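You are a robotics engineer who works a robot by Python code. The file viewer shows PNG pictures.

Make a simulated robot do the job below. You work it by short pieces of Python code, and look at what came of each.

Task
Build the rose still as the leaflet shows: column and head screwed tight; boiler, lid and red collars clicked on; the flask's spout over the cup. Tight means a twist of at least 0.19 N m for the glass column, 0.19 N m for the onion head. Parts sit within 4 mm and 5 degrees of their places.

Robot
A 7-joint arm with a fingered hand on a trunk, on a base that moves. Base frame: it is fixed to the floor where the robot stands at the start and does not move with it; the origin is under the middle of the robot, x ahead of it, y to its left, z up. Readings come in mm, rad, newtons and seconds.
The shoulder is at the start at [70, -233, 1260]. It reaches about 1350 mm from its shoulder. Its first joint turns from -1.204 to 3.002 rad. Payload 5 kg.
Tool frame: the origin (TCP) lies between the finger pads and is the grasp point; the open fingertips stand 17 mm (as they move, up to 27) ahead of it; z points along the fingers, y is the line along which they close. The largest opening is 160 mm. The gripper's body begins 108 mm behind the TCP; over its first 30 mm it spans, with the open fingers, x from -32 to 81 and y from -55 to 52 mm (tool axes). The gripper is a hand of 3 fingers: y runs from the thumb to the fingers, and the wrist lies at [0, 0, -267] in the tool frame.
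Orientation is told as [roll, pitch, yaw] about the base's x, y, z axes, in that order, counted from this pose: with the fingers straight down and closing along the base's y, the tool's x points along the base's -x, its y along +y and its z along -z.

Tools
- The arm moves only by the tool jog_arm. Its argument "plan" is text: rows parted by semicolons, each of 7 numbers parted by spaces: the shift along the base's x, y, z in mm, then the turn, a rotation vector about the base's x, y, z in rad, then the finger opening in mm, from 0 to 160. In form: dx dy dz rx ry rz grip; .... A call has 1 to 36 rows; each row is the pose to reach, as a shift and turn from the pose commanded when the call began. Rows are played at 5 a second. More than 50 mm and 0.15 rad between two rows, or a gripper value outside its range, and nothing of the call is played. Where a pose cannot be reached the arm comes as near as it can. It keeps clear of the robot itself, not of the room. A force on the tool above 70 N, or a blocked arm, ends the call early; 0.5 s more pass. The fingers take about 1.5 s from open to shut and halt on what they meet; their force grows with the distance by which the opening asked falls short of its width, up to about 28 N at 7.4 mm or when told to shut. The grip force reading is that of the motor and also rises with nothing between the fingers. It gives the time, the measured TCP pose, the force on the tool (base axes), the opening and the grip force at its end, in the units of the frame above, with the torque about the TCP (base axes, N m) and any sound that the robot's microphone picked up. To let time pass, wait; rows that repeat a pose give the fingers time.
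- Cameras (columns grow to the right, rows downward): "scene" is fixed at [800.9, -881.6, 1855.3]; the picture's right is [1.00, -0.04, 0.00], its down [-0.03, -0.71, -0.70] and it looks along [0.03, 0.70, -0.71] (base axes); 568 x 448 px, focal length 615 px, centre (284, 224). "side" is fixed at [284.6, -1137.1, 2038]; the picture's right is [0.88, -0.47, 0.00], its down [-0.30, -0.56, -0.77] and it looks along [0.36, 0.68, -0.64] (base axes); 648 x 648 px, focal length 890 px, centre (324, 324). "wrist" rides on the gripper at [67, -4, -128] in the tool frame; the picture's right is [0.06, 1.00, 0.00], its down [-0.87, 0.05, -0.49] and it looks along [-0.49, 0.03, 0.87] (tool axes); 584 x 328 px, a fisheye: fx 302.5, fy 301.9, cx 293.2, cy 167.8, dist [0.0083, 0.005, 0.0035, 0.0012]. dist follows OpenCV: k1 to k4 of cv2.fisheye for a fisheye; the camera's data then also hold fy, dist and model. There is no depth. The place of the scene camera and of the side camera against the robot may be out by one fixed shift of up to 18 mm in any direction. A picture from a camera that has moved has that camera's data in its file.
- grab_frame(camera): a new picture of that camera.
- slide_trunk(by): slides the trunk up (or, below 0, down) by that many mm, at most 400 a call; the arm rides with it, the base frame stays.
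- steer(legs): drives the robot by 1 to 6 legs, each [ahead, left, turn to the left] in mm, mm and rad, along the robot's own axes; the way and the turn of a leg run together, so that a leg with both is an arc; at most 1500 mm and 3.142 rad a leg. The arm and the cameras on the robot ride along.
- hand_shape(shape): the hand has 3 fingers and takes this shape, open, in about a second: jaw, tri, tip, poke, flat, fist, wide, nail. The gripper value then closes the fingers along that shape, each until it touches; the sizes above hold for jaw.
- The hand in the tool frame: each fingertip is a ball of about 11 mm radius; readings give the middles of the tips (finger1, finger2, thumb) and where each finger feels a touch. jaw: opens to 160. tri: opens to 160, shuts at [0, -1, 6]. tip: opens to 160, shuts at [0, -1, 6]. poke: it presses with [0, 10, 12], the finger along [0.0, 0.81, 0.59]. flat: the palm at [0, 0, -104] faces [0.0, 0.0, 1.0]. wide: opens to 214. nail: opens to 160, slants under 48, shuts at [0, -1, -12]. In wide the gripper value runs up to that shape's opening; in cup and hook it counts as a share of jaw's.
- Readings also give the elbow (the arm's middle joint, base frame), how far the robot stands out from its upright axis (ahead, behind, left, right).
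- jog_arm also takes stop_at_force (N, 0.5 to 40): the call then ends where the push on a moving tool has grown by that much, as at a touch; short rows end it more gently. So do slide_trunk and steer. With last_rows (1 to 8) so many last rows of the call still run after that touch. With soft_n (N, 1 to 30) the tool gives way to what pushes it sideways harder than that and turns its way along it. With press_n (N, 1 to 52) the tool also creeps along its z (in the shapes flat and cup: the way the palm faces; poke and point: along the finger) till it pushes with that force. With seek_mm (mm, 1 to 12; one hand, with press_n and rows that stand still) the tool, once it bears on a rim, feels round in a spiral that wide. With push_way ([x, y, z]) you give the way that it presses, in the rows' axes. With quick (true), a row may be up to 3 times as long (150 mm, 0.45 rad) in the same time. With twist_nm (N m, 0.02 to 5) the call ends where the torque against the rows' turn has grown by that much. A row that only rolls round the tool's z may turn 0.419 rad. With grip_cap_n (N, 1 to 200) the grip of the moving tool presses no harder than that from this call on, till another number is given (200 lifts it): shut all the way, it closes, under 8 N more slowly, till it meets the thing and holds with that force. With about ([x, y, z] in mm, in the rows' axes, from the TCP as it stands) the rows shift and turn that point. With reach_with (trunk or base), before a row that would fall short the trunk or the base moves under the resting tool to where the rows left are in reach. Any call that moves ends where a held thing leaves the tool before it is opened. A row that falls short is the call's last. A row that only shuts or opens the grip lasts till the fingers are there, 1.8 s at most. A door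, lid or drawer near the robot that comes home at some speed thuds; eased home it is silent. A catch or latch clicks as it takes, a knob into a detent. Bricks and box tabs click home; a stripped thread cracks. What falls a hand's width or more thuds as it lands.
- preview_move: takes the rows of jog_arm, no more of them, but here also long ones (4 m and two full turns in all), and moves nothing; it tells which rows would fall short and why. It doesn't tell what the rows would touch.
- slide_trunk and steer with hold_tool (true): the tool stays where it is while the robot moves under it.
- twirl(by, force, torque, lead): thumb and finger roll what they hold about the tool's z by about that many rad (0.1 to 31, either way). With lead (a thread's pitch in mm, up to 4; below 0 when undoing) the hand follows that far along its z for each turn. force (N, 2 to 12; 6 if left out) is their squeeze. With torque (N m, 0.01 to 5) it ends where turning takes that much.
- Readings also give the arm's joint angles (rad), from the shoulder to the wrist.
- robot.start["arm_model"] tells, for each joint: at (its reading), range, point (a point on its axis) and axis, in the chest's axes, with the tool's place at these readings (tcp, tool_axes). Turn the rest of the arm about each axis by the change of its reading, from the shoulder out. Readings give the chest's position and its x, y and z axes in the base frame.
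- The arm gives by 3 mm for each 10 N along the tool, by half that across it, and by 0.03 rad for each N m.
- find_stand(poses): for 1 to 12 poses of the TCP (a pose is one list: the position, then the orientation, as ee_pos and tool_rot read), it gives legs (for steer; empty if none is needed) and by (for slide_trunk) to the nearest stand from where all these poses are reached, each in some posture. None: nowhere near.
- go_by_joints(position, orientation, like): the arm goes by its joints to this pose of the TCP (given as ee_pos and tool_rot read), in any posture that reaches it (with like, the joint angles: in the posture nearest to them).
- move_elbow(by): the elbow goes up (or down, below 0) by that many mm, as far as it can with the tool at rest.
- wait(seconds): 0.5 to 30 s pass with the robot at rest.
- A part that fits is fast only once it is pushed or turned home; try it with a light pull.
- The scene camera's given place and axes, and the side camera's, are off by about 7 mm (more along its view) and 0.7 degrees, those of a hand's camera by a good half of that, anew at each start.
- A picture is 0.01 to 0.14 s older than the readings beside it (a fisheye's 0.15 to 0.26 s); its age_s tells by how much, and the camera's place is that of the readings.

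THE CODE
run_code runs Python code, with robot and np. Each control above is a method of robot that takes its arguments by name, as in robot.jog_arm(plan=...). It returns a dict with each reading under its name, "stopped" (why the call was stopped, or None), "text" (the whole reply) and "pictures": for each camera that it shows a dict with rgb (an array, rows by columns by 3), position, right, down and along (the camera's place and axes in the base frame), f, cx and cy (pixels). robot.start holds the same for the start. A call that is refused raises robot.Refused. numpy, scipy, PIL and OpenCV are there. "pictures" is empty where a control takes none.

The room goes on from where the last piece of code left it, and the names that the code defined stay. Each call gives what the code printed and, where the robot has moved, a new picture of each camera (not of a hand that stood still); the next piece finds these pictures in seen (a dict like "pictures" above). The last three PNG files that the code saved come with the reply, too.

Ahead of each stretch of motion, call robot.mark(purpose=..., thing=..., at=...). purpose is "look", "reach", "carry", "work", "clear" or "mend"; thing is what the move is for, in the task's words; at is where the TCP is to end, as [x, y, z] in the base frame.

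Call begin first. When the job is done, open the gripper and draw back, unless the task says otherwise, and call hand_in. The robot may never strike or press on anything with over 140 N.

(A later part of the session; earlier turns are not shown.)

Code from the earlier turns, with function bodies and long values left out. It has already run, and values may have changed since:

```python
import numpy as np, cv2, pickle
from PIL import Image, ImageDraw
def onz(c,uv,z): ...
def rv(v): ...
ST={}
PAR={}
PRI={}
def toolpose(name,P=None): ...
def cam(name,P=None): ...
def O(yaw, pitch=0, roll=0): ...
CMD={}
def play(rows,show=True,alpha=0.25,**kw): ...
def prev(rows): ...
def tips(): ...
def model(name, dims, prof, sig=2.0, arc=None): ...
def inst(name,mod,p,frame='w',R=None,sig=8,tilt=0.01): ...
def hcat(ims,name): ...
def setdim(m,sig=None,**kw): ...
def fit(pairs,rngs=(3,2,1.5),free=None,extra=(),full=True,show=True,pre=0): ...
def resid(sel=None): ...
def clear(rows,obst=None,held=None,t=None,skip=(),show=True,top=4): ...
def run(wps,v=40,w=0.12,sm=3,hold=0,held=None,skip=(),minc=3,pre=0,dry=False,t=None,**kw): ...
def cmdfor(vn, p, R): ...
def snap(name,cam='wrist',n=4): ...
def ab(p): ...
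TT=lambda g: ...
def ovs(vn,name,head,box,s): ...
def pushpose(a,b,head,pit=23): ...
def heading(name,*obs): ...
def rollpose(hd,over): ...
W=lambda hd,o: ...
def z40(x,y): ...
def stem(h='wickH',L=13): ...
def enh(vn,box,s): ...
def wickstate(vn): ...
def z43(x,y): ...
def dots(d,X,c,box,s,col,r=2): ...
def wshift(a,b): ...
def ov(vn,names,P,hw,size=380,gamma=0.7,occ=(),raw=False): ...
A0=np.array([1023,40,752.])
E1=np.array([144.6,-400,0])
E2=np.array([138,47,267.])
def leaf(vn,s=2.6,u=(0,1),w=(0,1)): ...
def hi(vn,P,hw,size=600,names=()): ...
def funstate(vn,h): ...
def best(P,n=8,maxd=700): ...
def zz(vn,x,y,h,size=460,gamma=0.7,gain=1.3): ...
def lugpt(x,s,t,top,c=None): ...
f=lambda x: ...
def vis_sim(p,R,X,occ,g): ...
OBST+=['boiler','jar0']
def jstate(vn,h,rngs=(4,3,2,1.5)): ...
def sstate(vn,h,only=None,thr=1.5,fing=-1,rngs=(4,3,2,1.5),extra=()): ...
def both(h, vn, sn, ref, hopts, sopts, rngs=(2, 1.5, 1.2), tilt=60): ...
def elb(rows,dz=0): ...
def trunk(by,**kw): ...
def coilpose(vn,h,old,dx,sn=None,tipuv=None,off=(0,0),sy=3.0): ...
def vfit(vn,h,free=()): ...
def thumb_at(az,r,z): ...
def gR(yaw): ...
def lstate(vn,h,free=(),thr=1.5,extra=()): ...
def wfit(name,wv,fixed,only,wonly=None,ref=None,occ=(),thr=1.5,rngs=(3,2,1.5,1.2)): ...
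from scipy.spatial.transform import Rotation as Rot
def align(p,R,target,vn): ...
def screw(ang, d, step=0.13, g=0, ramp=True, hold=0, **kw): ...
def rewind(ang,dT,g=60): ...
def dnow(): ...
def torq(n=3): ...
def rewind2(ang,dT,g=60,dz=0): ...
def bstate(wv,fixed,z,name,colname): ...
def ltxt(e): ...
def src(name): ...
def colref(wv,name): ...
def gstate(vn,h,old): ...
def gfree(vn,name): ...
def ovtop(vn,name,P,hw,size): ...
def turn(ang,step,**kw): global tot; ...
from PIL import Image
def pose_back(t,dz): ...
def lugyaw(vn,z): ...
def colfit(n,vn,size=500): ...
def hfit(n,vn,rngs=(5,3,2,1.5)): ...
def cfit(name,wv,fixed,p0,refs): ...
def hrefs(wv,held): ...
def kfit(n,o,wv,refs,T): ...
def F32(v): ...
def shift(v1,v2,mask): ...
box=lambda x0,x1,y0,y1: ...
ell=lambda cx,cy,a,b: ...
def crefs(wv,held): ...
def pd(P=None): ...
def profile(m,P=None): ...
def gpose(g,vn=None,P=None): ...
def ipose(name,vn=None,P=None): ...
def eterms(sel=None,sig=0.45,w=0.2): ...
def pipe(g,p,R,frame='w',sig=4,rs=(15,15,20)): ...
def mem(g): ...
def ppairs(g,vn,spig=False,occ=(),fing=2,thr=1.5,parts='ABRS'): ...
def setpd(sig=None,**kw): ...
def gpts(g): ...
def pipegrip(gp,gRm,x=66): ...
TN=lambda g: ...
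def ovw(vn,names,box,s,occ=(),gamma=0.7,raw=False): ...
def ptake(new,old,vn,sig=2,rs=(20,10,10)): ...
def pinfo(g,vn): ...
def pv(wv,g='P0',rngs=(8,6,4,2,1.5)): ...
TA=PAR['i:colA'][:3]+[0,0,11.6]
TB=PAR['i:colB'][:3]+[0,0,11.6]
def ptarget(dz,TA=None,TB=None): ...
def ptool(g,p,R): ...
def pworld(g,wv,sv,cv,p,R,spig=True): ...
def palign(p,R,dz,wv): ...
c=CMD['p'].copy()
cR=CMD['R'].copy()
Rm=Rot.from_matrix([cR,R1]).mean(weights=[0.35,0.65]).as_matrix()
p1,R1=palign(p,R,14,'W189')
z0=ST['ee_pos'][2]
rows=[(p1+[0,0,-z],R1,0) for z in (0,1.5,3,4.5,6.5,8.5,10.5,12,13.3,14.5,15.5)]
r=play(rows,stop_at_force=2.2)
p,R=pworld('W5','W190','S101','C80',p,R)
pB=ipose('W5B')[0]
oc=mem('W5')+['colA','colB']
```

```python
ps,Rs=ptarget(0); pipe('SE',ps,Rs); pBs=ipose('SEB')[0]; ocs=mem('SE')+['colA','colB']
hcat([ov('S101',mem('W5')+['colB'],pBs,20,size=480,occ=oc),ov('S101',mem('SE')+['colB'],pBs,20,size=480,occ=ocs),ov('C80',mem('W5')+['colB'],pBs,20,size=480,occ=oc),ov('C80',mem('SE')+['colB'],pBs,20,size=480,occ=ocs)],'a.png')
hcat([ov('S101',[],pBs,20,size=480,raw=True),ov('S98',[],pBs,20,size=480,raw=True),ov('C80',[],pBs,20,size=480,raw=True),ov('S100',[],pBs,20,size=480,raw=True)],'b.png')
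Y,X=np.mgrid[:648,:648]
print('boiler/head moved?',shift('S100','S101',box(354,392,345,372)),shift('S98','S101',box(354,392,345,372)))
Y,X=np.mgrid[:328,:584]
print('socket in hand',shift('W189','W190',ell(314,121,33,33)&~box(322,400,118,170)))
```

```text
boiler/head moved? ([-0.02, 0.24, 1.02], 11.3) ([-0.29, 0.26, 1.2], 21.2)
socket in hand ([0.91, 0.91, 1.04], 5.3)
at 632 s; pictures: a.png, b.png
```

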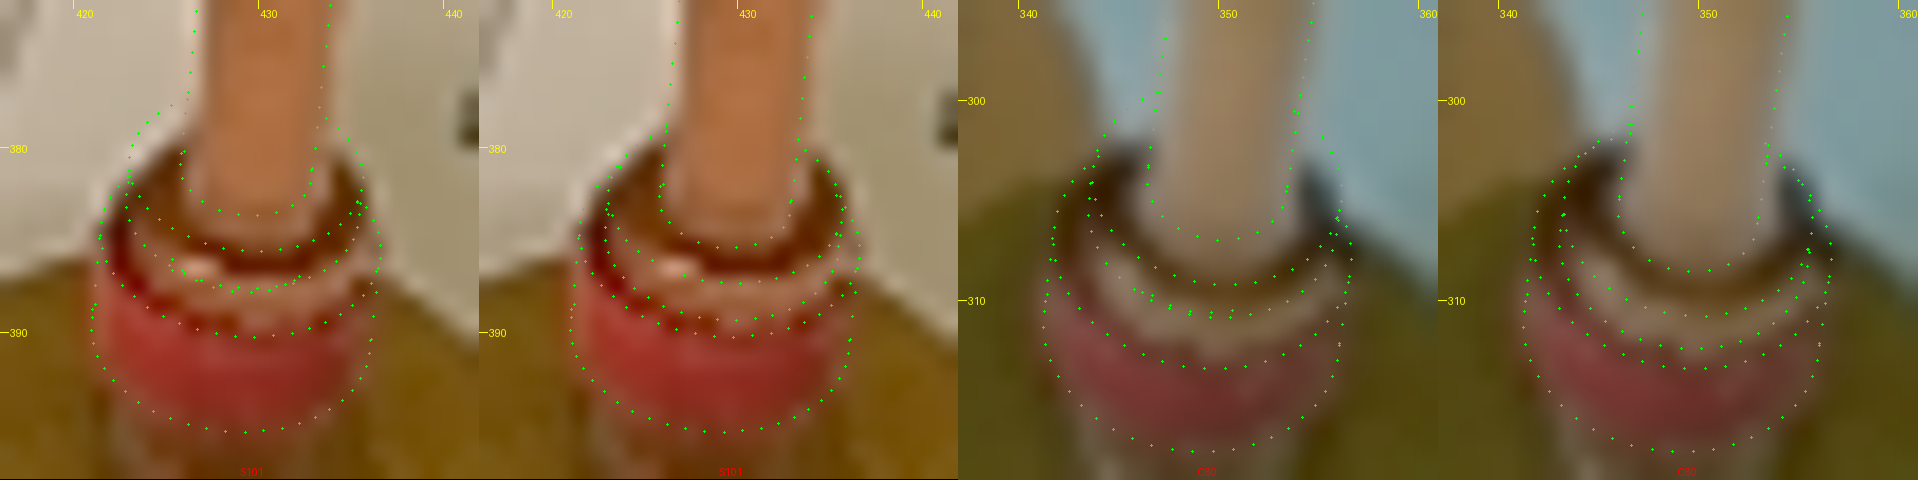

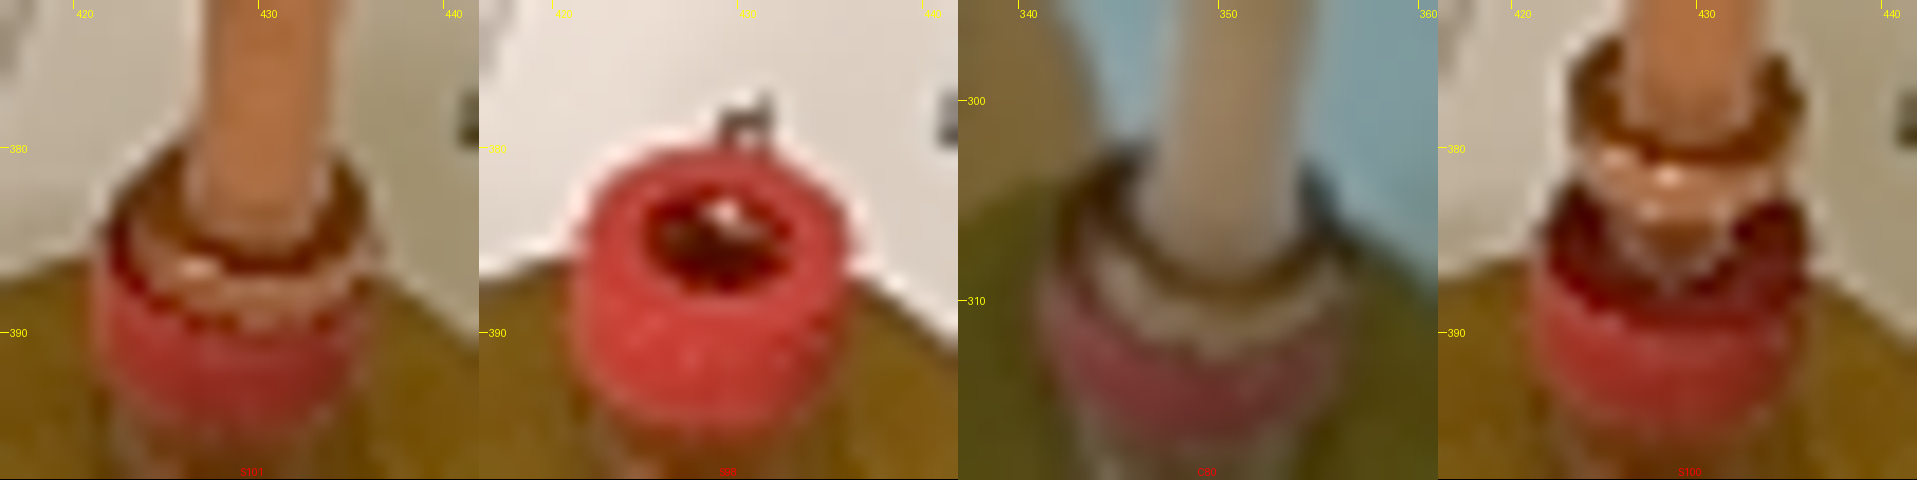

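```python
T0=np.array([1037,178.5,788.]); print(best(T0,12)); print(PAR['i:o_thermo'],np.round(profile('o_thermo'),1).tolist())
hcat([ov(v,[],T0,30,size=380,raw=True,gamma=0.6) for v in ('W143','W142','W180','W181','W84')],'a.png')
hcat([ov(v,[],T0,30,size=380,raw=True,gamma=0.6) for v in ('W184','W99','W144','S98','C77')],'b.png')
print([ (v,round(np.degrees(np.arcsin((cam(v)['position']-T0)[2]/np.linalg.norm(cam(v)['position']-T0)))),d) for d,v,_,_ in best(T0,60) if _<30][:12])
```

```text
[(174, 'W143', [104.0, 150.0], 48), (176, 'W144', [105.0, 151.0], 48), (227, 'W142', [150.0, 108.0], 60), (263, 'W32', [98.0, 206.0], 40), (276, 'W31', [109.0, 190.0], 44), (277, 'W184', [278.0, 311.0], 36), (277, 'W185', [275.0, 312.0], 36), (278, 'W181', [276.0, 308.0], 36), (279, 'W182', [277.0, 307.0], 37), (281, 'W33', [112.0, 186.0], 45), (284, 'W186', [276.0, 302.0], 37), (288, 'W156', [171.0, 315.0], 29)]
[1037.2  179.   762.9    0.     0. ] [[0.0, 0.0], [18.0, 0.0], [18.0, 36.8], [0.0, 36.8]]
[('W156', 29, 288), ('W30', 25, 323), ('W55', 22, 418), ('W56', 23, 418), ('W48', 22, 422), ('W54', 22, 422), ('W47', 22, 423), ('W49', 22, 423), ('W50', 22, 423), ('W51', 22, 423), ('W52', 22, 423), ('W53', 22, 423)]
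at 632 s; pictures: a.png, b.png
```

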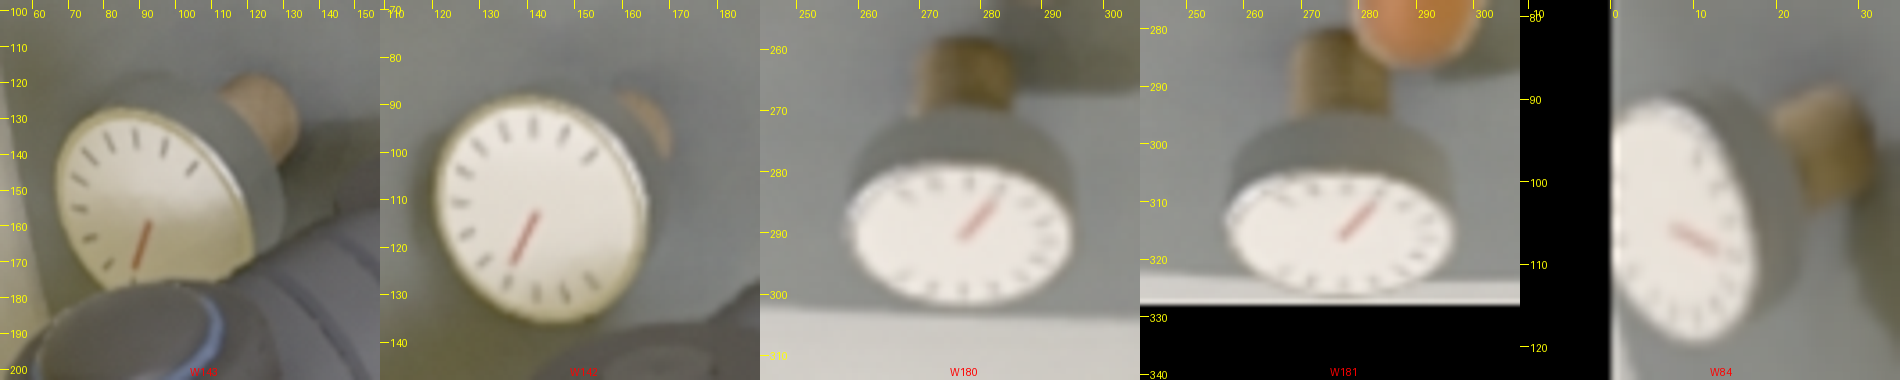

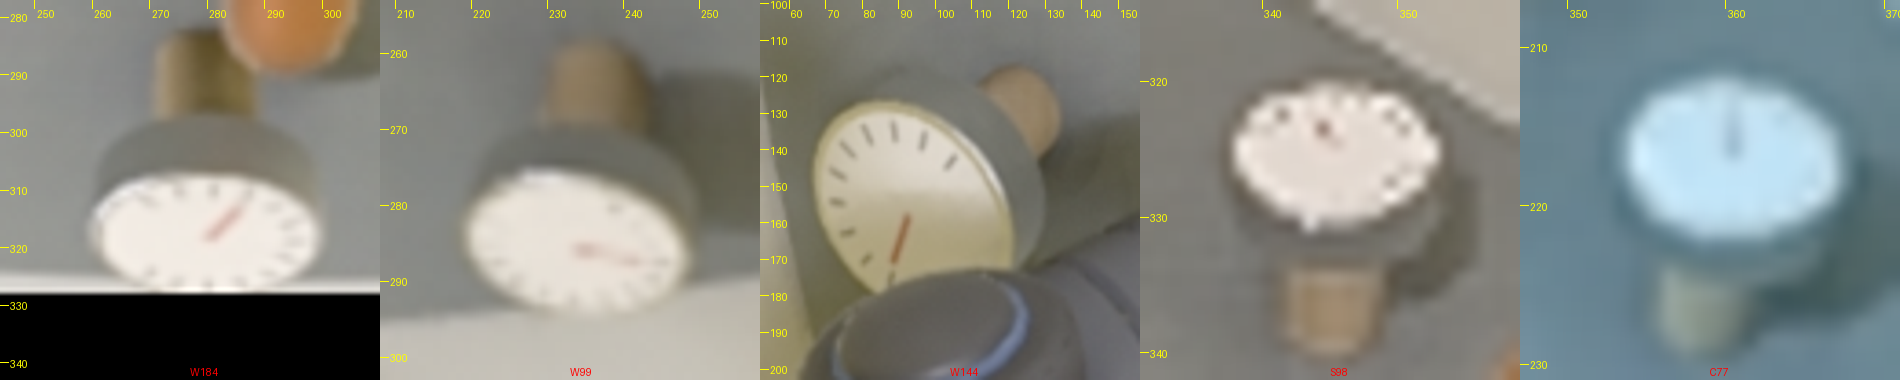

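```python
def LP(u,w): return A0+u*E1+w*E2
for nm,(u,w) in {'13':(0.55,0.25),'above':(0.88,0.16),'final':(0.68,0.2)}.items(): print(nm,best(LP(u,w),10))
ims=[]
for v in [b[1] for b in best(LP(0.85,0.16),40)][:6]:
    im=leaf(v,4.5,u=(0.38,1.0),w=(0.0,0.36)); ImageDraw.Draw(im).text((5,5),v,fill=(255,0,0)); ims.append(im)
W,H=ims[0].size; print(W,H)
M=Image.new('RGB',(W,H*3))
for i,im in enumerate(ims[:3]): M.paste(im,(0,H*i))
M.save('a.png')
M=Image.new('RGB',(W,H*3))
for i,im in enumerate(ims[3:6]): M.paste(im,(0,H*i))
M.save('b.png')
```

```text
13 [(328, 'W10', [76.0, 302.0], 14), (328, 'W11', [76.0, 302.0], 14), (329, 'W9', [75.0, 293.0], 15), (336, 'W28', [252.0, 310.0], 18), (338, 'W27', [258.0, 311.0], 18), (338, 'W8', [89.0, 266.0], 18), (340, 'W26', [241.0, 290.0], 18), (352, 'W98', [197.0, 269.0], 38), (360, 'W95', [226.0, 283.0], 37), (361, 'W96', [226.0, 283.0], 37)]
above [(277, 'W8', [10.0, 147.0], 27), (382, 'W48', [102.0, 313.0], 23), (382, 'W50', [103.0, 314.0], 23), (382, 'W52', [103.0, 314.0], 23), (383, 'W49', [103.0, 314.0], 23), (383, 'W51', [103.0, 313.0], 23), (383, 'W53', [103.0, 313.0], 23), (383, 'W54', [102.0, 314.0], 23), (384, 'W47', [105.0, 312.0], 23), (386, 'W41', [101.0, 313.0], 24)]
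final [(295, 'W10', [46.0, 259.0], 18), (295, 'W11', [46.0, 259.0], 18), (298, 'W9', [46.0, 250.0], 19), (308, 'W8', [62.0, 224.0], 22), (357, 'W22', [192.0, 311.0], 29), (369, 'W28', [233.0, 274.0], 18), (371, 'W27', [238.0, 275.0], 19), (376, 'W61', [327.0, 263.0], 40), (377, 'W26', [224.0, 256.0], 18), (377, 'W63', [326.0, 261.0], 40)]
1186 492
at 632 s; pictures: a.png, b.png
```

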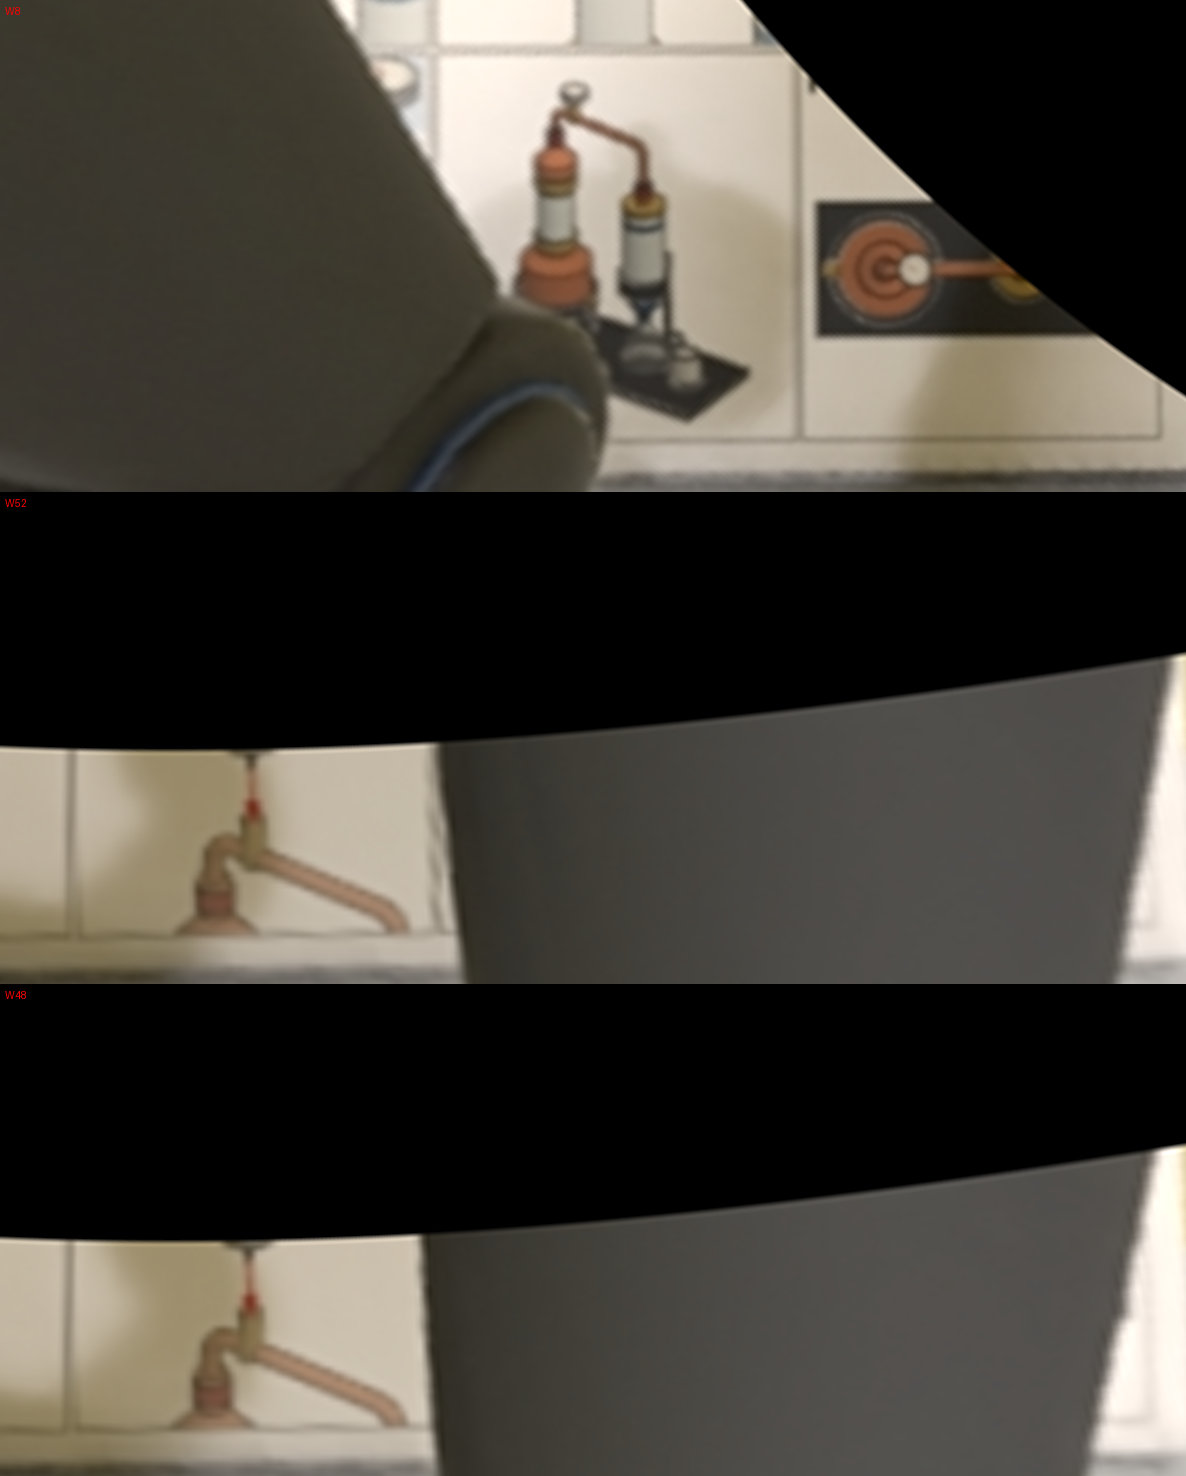

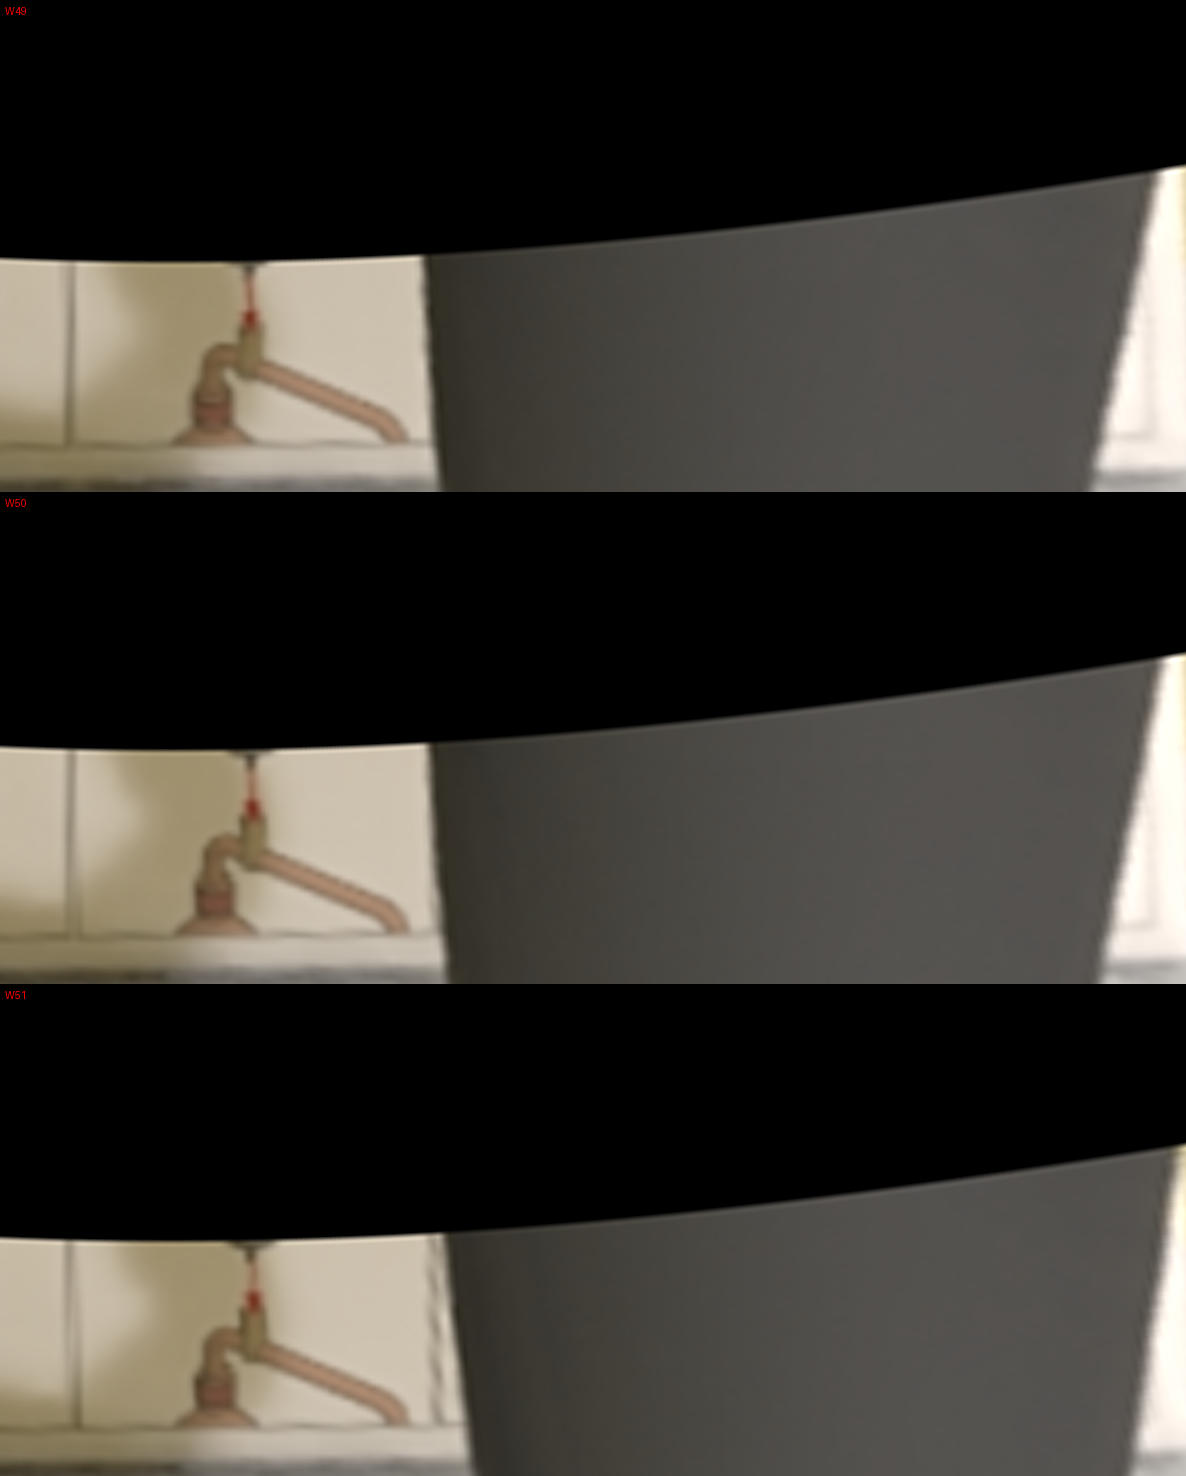

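```python
ims=[]
for v in ('W98','W95','W28','W27','W26','W8','W190','W170','W151','W22'):
    im=leaf(v,7,u=(0.46,0.61),w=(0.14,0.33)); ImageDraw.Draw(im).text((5,5),v,fill=(255,0,0)); ims.append(im)
W,H=ims[0].size; print(W,H)
M=Image.new('RGB',(W*4,H*3))
for i,im in enumerate(ims): M.paste(im,(W*(i%4),H*(i//4)))
M.save('a.png')
ims=[]
for v in ('W8','W151','W170','W176','W179','W165'):
    im=leaf(v,10,u=(0.8,0.91),w=(0.11,0.22)); ImageDraw.Draw(im).text((5,5),v,fill=(255,0,0)); ims.append(im)
W,H=ims[0].size
M=Image.new('RGB',(W*3,H*2))
for i,im in enumerate(ims): M.paste(im,(W*(i%3),H*(i//3)))
M.save('b.png')
```

```text
446 404
at 632 s; pictures: a.png, b.png
```

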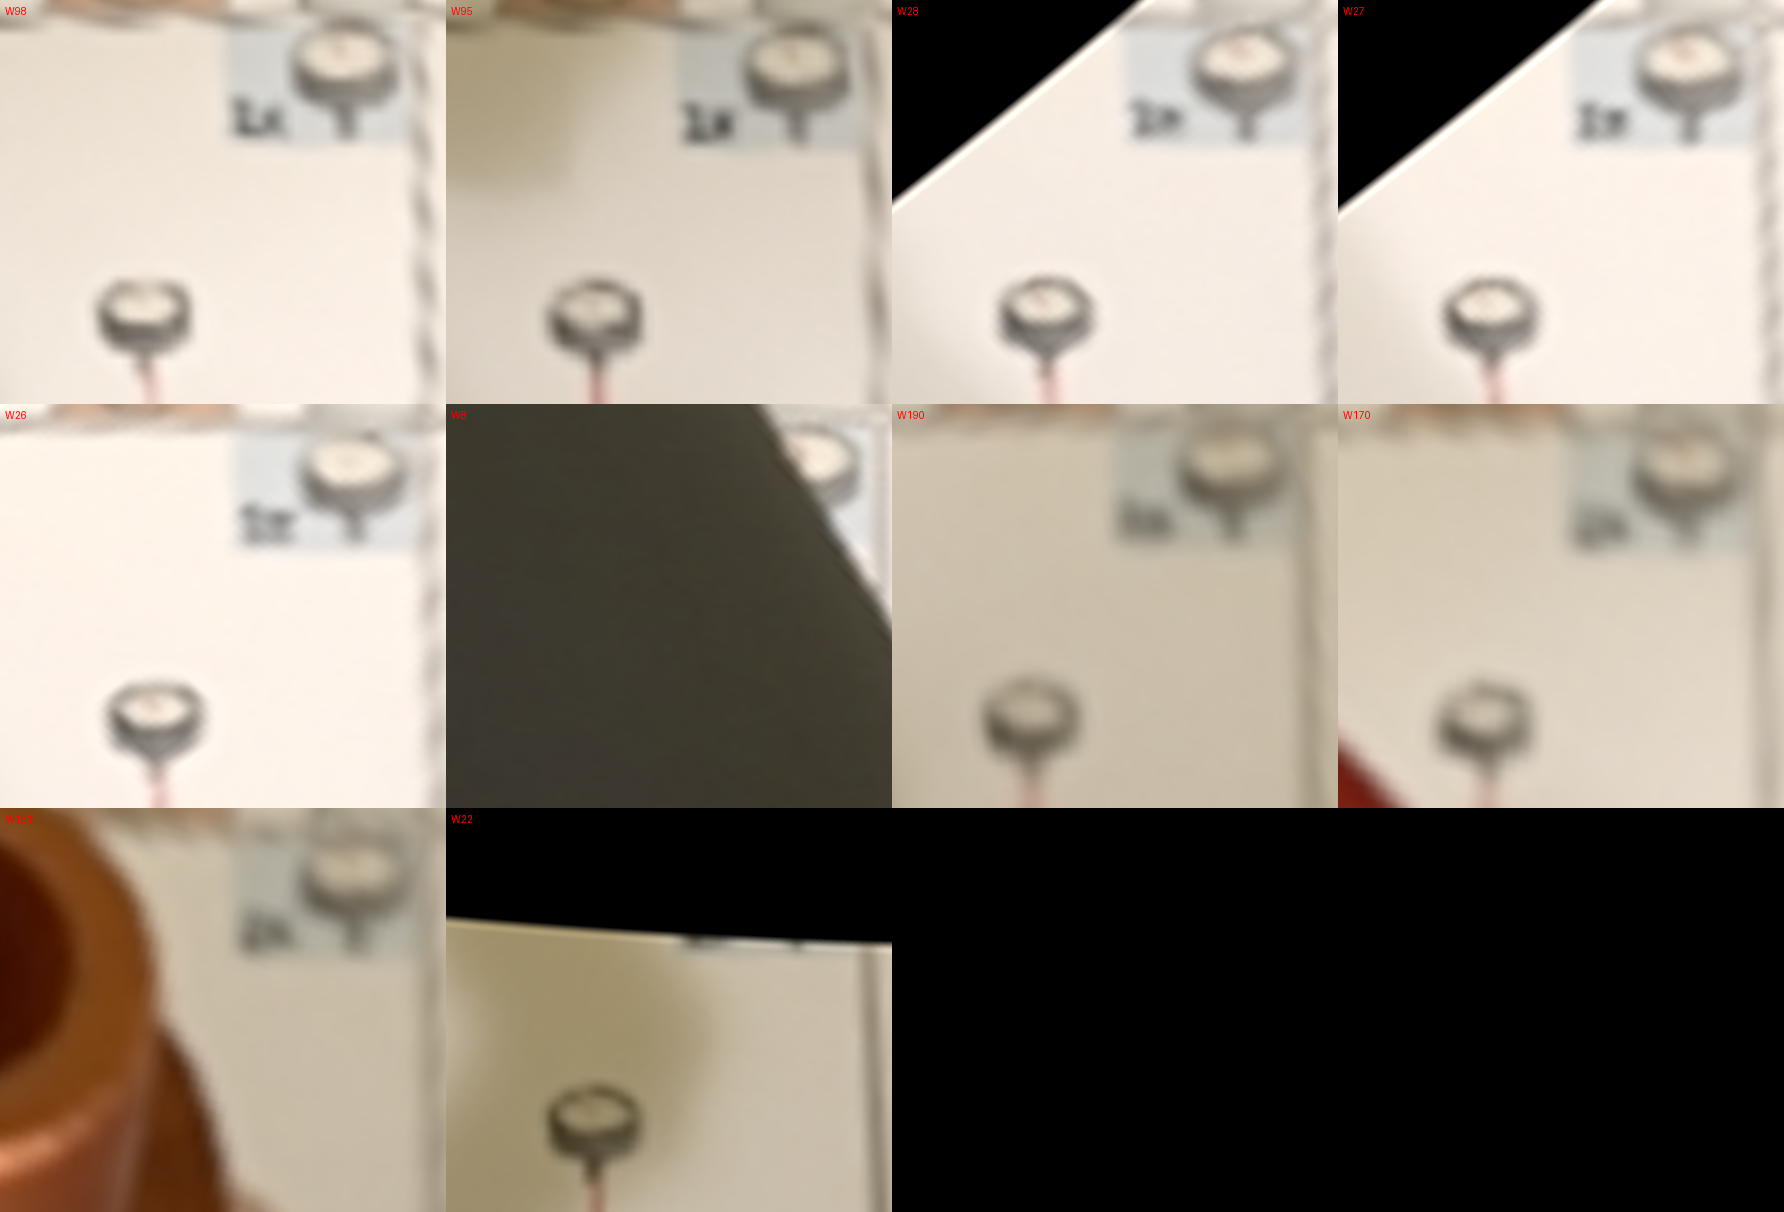

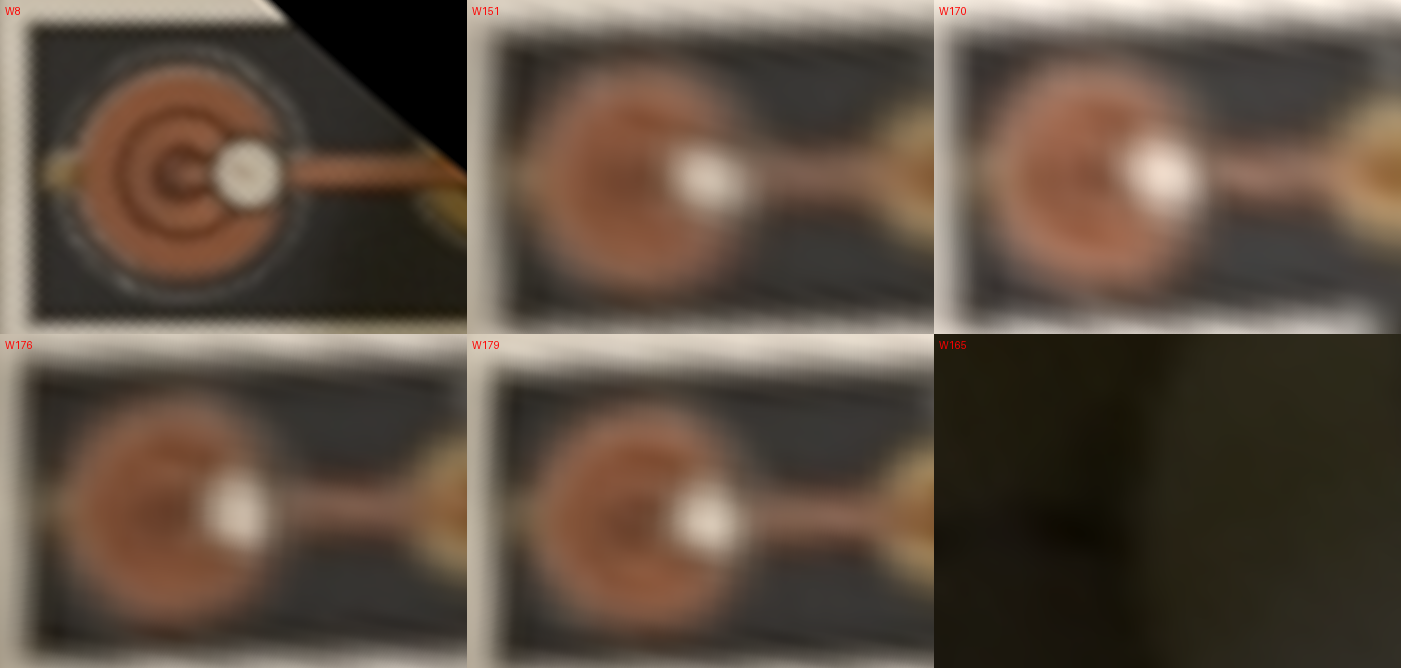

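```python
model('thermo',dict(r=16.5,h=11.,ls=22.,rs=2.4),'[(0,-ls),(rs,-ls),(rs,0),(r,0),(r,h),(0,h)]',sig=dict(r=1,h=2,ls=3,rs=0.5))
model('thold',dict(r=7.6,h=24.),'[(0,0),(r,0),(r,h),(0,h)]',sig=dict(r=1,h=0.1))
inst('th0','thermo',[1037.2,179,787.5],tilt=15); inst('thold','thold',[1037.2,179,761]); PRI['i:thold'][1][2]=0.5
vs=('W143','W144','W142','W180','W181','W184','W99','S98','C77')
prs=[('th0',v,dict(thr=3,only=[4],fing=2)) for v in vs]
fr=['i:th0','d:thermo']+['v:'+v for v in ('W143','W144','W142','W99')]
fit(prs,rngs=(4,3,2,1.5),full=False,free=fr,show=False)
prs=[('th0',v,dict(thr=1.2,only=[3,4],fing=2)) for v in vs]+[('thold',v,dict(thr=2,only=[1,-1],occ=['th0'])) for v in vs]
fit(prs,rngs=(3,2,1.5),full=False,free=fr+['i:thold','d:thold'],show=False)
print(PAR['i:th0'].round(2).tolist(),PAR['d:thermo'].round(2).tolist(),PAR['i:thold'].round(2).tolist(),PAR['d:thold']); resid(lambda a,b:a=='th0')
hcat([ov(v,['th0','thold'],T0,30,size=380,gamma=0.6,occ=['th0','thold']) for v in ('W143','W142','W180','W181','S98')],'a.png')
zt=PAR['i:th0'][2]+PAR['d:thermo'][1]
for v,a,b in (('W142',(142,113),(137,123.5)),('W143',(92.7,159),(88.5,171.5)),('W180',(277,290.5),(282.7,284.5))):
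    d=np.ravel(onz(cam(v),np.array(b,float),zt)-onz(cam(v),np.array(a,float),zt)); print(v,'needle az',np.degrees(np.arctan2(d[1],d[0])).round(1))
```

```text
[1038.43, 179.57, 785.45, 19.39, -36.58] [16.83, 11.59, 22.0, 2.4] [1038.18, 179.24, 760.31, -0.0, 0.0] [ 7.8 24. ]
th0/W143 n57/77 0.59; th0/W144 n68/87 0.68; th0/W142 n75/92 0.57; th0/W180 n64/72 0.42; th0/W181 n61/67 0.54; th0/W184 n55/64 0.42; th0/W99 n53/57 0.45; th0/S98 n31/32 0.46; th0/C77 n22/27 0.29; 
W142 needle az 81.3
W143 needle az 80.6
W180 needle az 79.1
at 632 s; pictures: a.png
```

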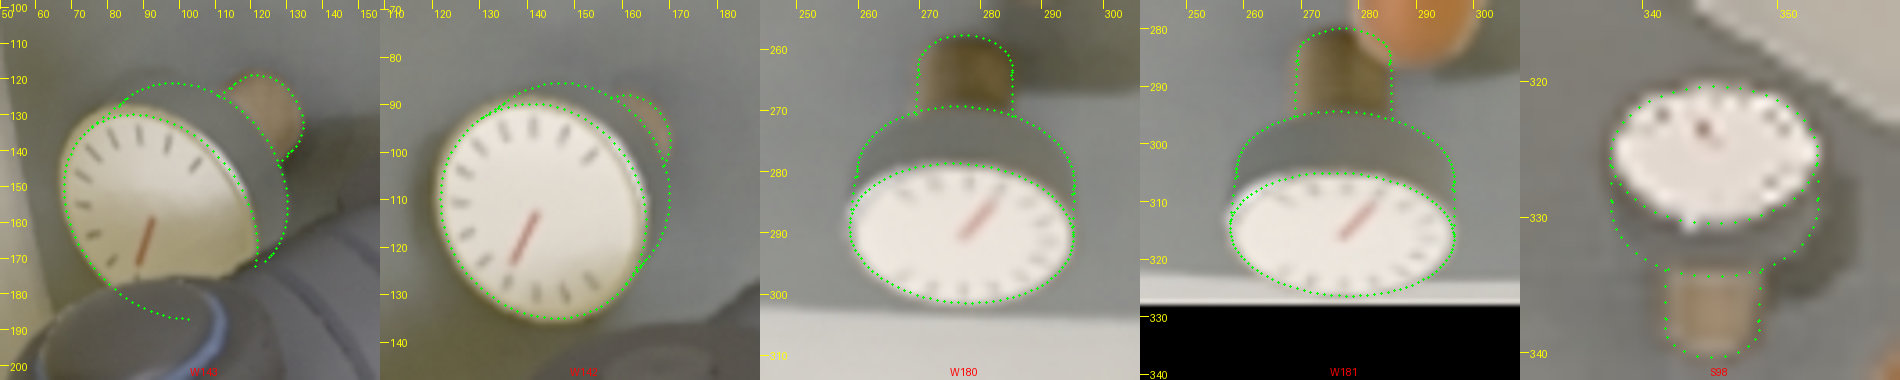

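```python
for n in mem('SE'):
    if n not in OBST: OBST.append(n)
OBST.remove('o_thermo'); OBST+=['th0','thold']
setdim('thermo',r=17.0,h=11.6)
inst('th0','thermo',[1038.2,179.4,785.5],sig=2,tilt=3)
TH0=PAR['i:th0'][:3].copy(); Rg=O(-70)@rv([-0.02,0,0]); pg=TH0+[0,0,5.0]-Rg@np.array([0,1.2,-12.6])
c=CMD['p'].copy(); cR=CMD['R'].copy()
robot.mark(purpose='clear',thing='swan-neck pipe',at=(c+[-20,105,35]).tolist())
r=play([(c,cR,16),(c,cR,42)])
snap('W191','wrist',4); snap('S102','side',6); snap('C81','scene',4)
c=CMD['p'].copy(); u=np.array([-0.193,0.981,0])
wps=[(c+[0,0,20],None,42,14),(c+u*40+[0,0,36],None,42),(c+u*110+[0,0,36],None,42),([935,30,1040],Rg,42),([1005,140,890],Rg,42),(pg+[-4,-3,52],Rg,42),(pg+[0,0,26],Rg,42,22)]
rows=run(wps,hold=3,dry=True,t=TN(42)); b=clear(rows,t=TN(42),top=8); print(prev(rows))
pBs=ipose('SEB')[0]
hcat([ov('S102',mem('SE')+['colB'],pBs,20,size=480,occ=ocs),ov('C81',mem('SE')+['colA'],ps+[0,0,15],40,size=480,occ=ocs),ov('C81',[],ps+[0,0,15],40,size=480,raw=True)],'a.png')
```

```text
t 634.0 pos [922.7, -203.3, 1089.3] rot [0.003, 0.034, -1.36] F [0.1, 0.5, -0.2] T [0.02, -0.04, 0.01] w 45.9 gf 0.0  
    mean force: [0.17, 0.32, 0.19] | joints allow a turn about the tool's z of: [0.524, -5.236]
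    meas-cmd [-1.3 -0.1 -0.6] [0. 0. 0.] q [1.656, 1.307, -1.861, 1.972, -1.344, -0.047, 2.37] elbow uvz [ 437. -745. 1540.]
clear: [('SES', (12.1, 'thc', 3)), ('SER', (13.7, 'thc', 0)), ('th0', (14.1, 'thc', 21)), ('thold', (29.8, 'thc', 21))]
joint margin (0.17, 5, 2) err 0.0 q [ 1.2  0.5 -1.7  1.2 -1.1 -0.2  2.2] shelf (42, 8)
22 rows
clear: [('SES', (12.1, 'thc', 3)), ('SER', (13.7, 'thc', 0)), ('th0', (14.1, 'thc', 21)), ('thold', (29.8, 'thc', 21)), ('SEA', (36.0, 'f1c', 3)), ('floor', (43.0, 'f1b', 21)), ('colA', (43.3, 'f1c', 0)), ('head', (47.9, 'f1c', 0))]
every row is in reach
fingertips at the last pose, as now bent (base frame): [[1061.0, 204.0, 814.0], [1071.0, 175.0, 815.0], [1005.0, 167.0, 815.0]]
at 634 s; pictures: scene, wrist, side, a.png
```

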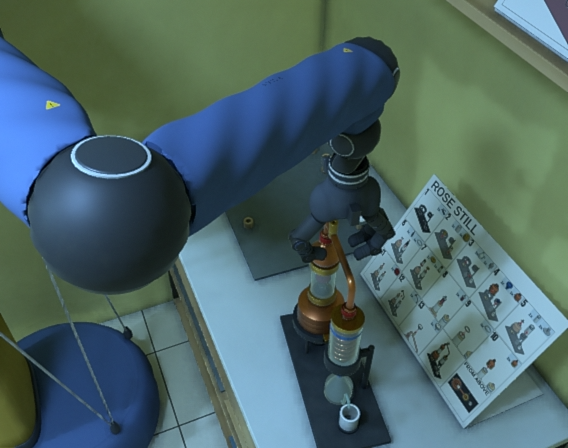

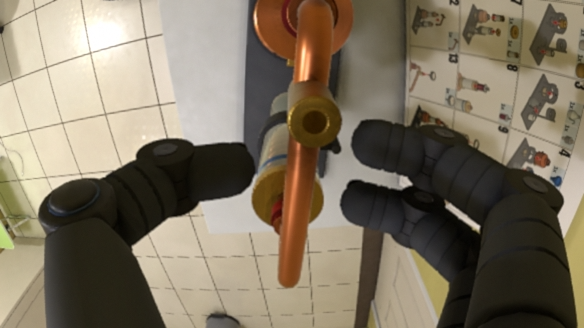

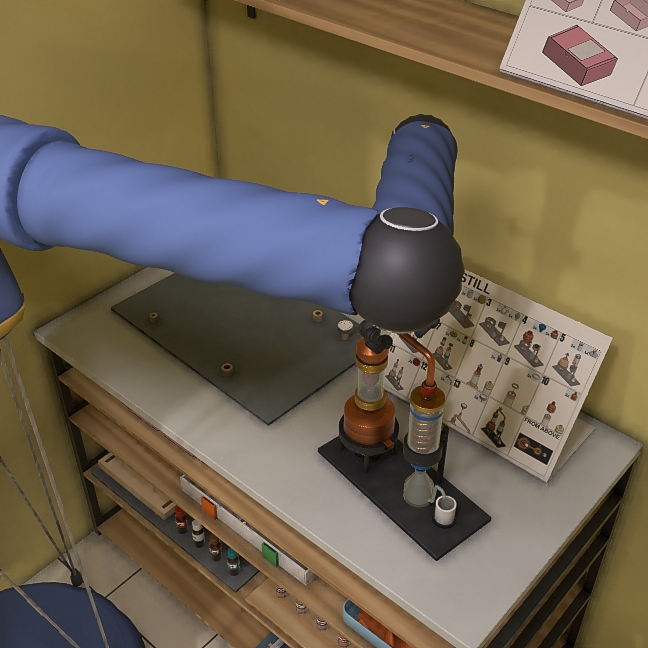

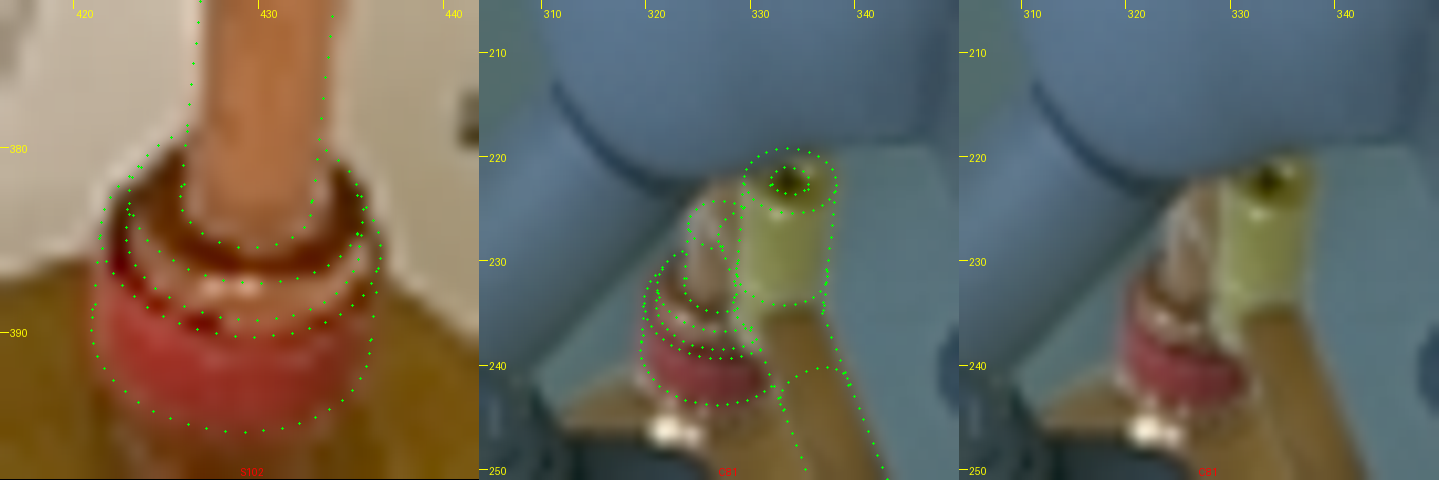

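```python
wps=[(c+[0,0,20],None,42,14),(c+u*40+[0,0,36],None,42),(c+u*110+[0,0,34],None,42),([922,20,1030],Rg,42),([1000,135,885],Rg,42),(pg+[-4,-3,52],Rg,42),(pg+[0,0,26],Rg,42,22)]
robot.mark(purpose='reach',thing='thermometer',at=pg.tolist())
r=run(wps,hold=3,t=TN(42))
snap('W192','wrist',4); snap('S103','side',8); snap('C82','scene',8); print(tips())
def tv(wv,rngs=(8,5,3,2,1.5)):
    fit([('th0',wv,dict(thr=2,only=[3,4],fing=1))],rngs=rngs,full=False,free=['v:'+wv],show=False)
    tp,tR=toolpose(wv); print('v',PAR['v:'+wv].round(2).tolist(),'err',(tR.T@(pg-tp)).round(2).tolist()); resid(lambda a,b:b==wv)
tv('W192')
hcat([ov('W192',['th0','thold'],TH0+[0,0,6],26,size=600,occ=['th0']),ov('W192',[],TH0+[0,0,6],26,size=600,raw=True),ov('S103',mem('SE')+['colA','colB'],ps+[10,-60,0],100,size=600,occ=ocs)],'a.png')
```

```text
clear: [('SES', (12.1, 'thc', 3)), ('SER', (13.7, 'thc', 0)), ('th0', (14.1, 'thc', 21)), ('thold', (29.8, 'thc', 21))]
joint margin (0.17, 5, 2) err 0.0 q [ 1.2  0.5 -1.7  1.2 -1.1 -0.2  2.2] shelf (55, 7)
t 638.4 pos [1038.4, 178.7, 804.0] rot [0.017, 0.0, -1.226] F [0.3, -0.6, 0.6] T [-0.02, 0.0, 0.03] w 40.1 gf 0.1  
    mean force: [0.07, -0.21, -0.02] | joints allow a turn about the tool's z of: [0.698, -5.585]
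    meas-cmd [ 1.1 -0.4  0.1] [-1.  3. -4.] q [1.337, 0.457, -2.004, 1.236, -0.984, -0.052, 2.398] elbow uvz [ 759. -432. 1401.]
[[ 15.1  32.3 -10.7]
 [-14.7  31.6 -12.1]
 [  0.  -33.  -12.8]]
v [-0.57, 1.25, 0.82, -0.12, 0.07, 0.0] err [-1.36, -1.58, 25.84]
th0/W192 n91/135 0.58;
at 638 s; pictures: scene, wrist, side, a.png
```

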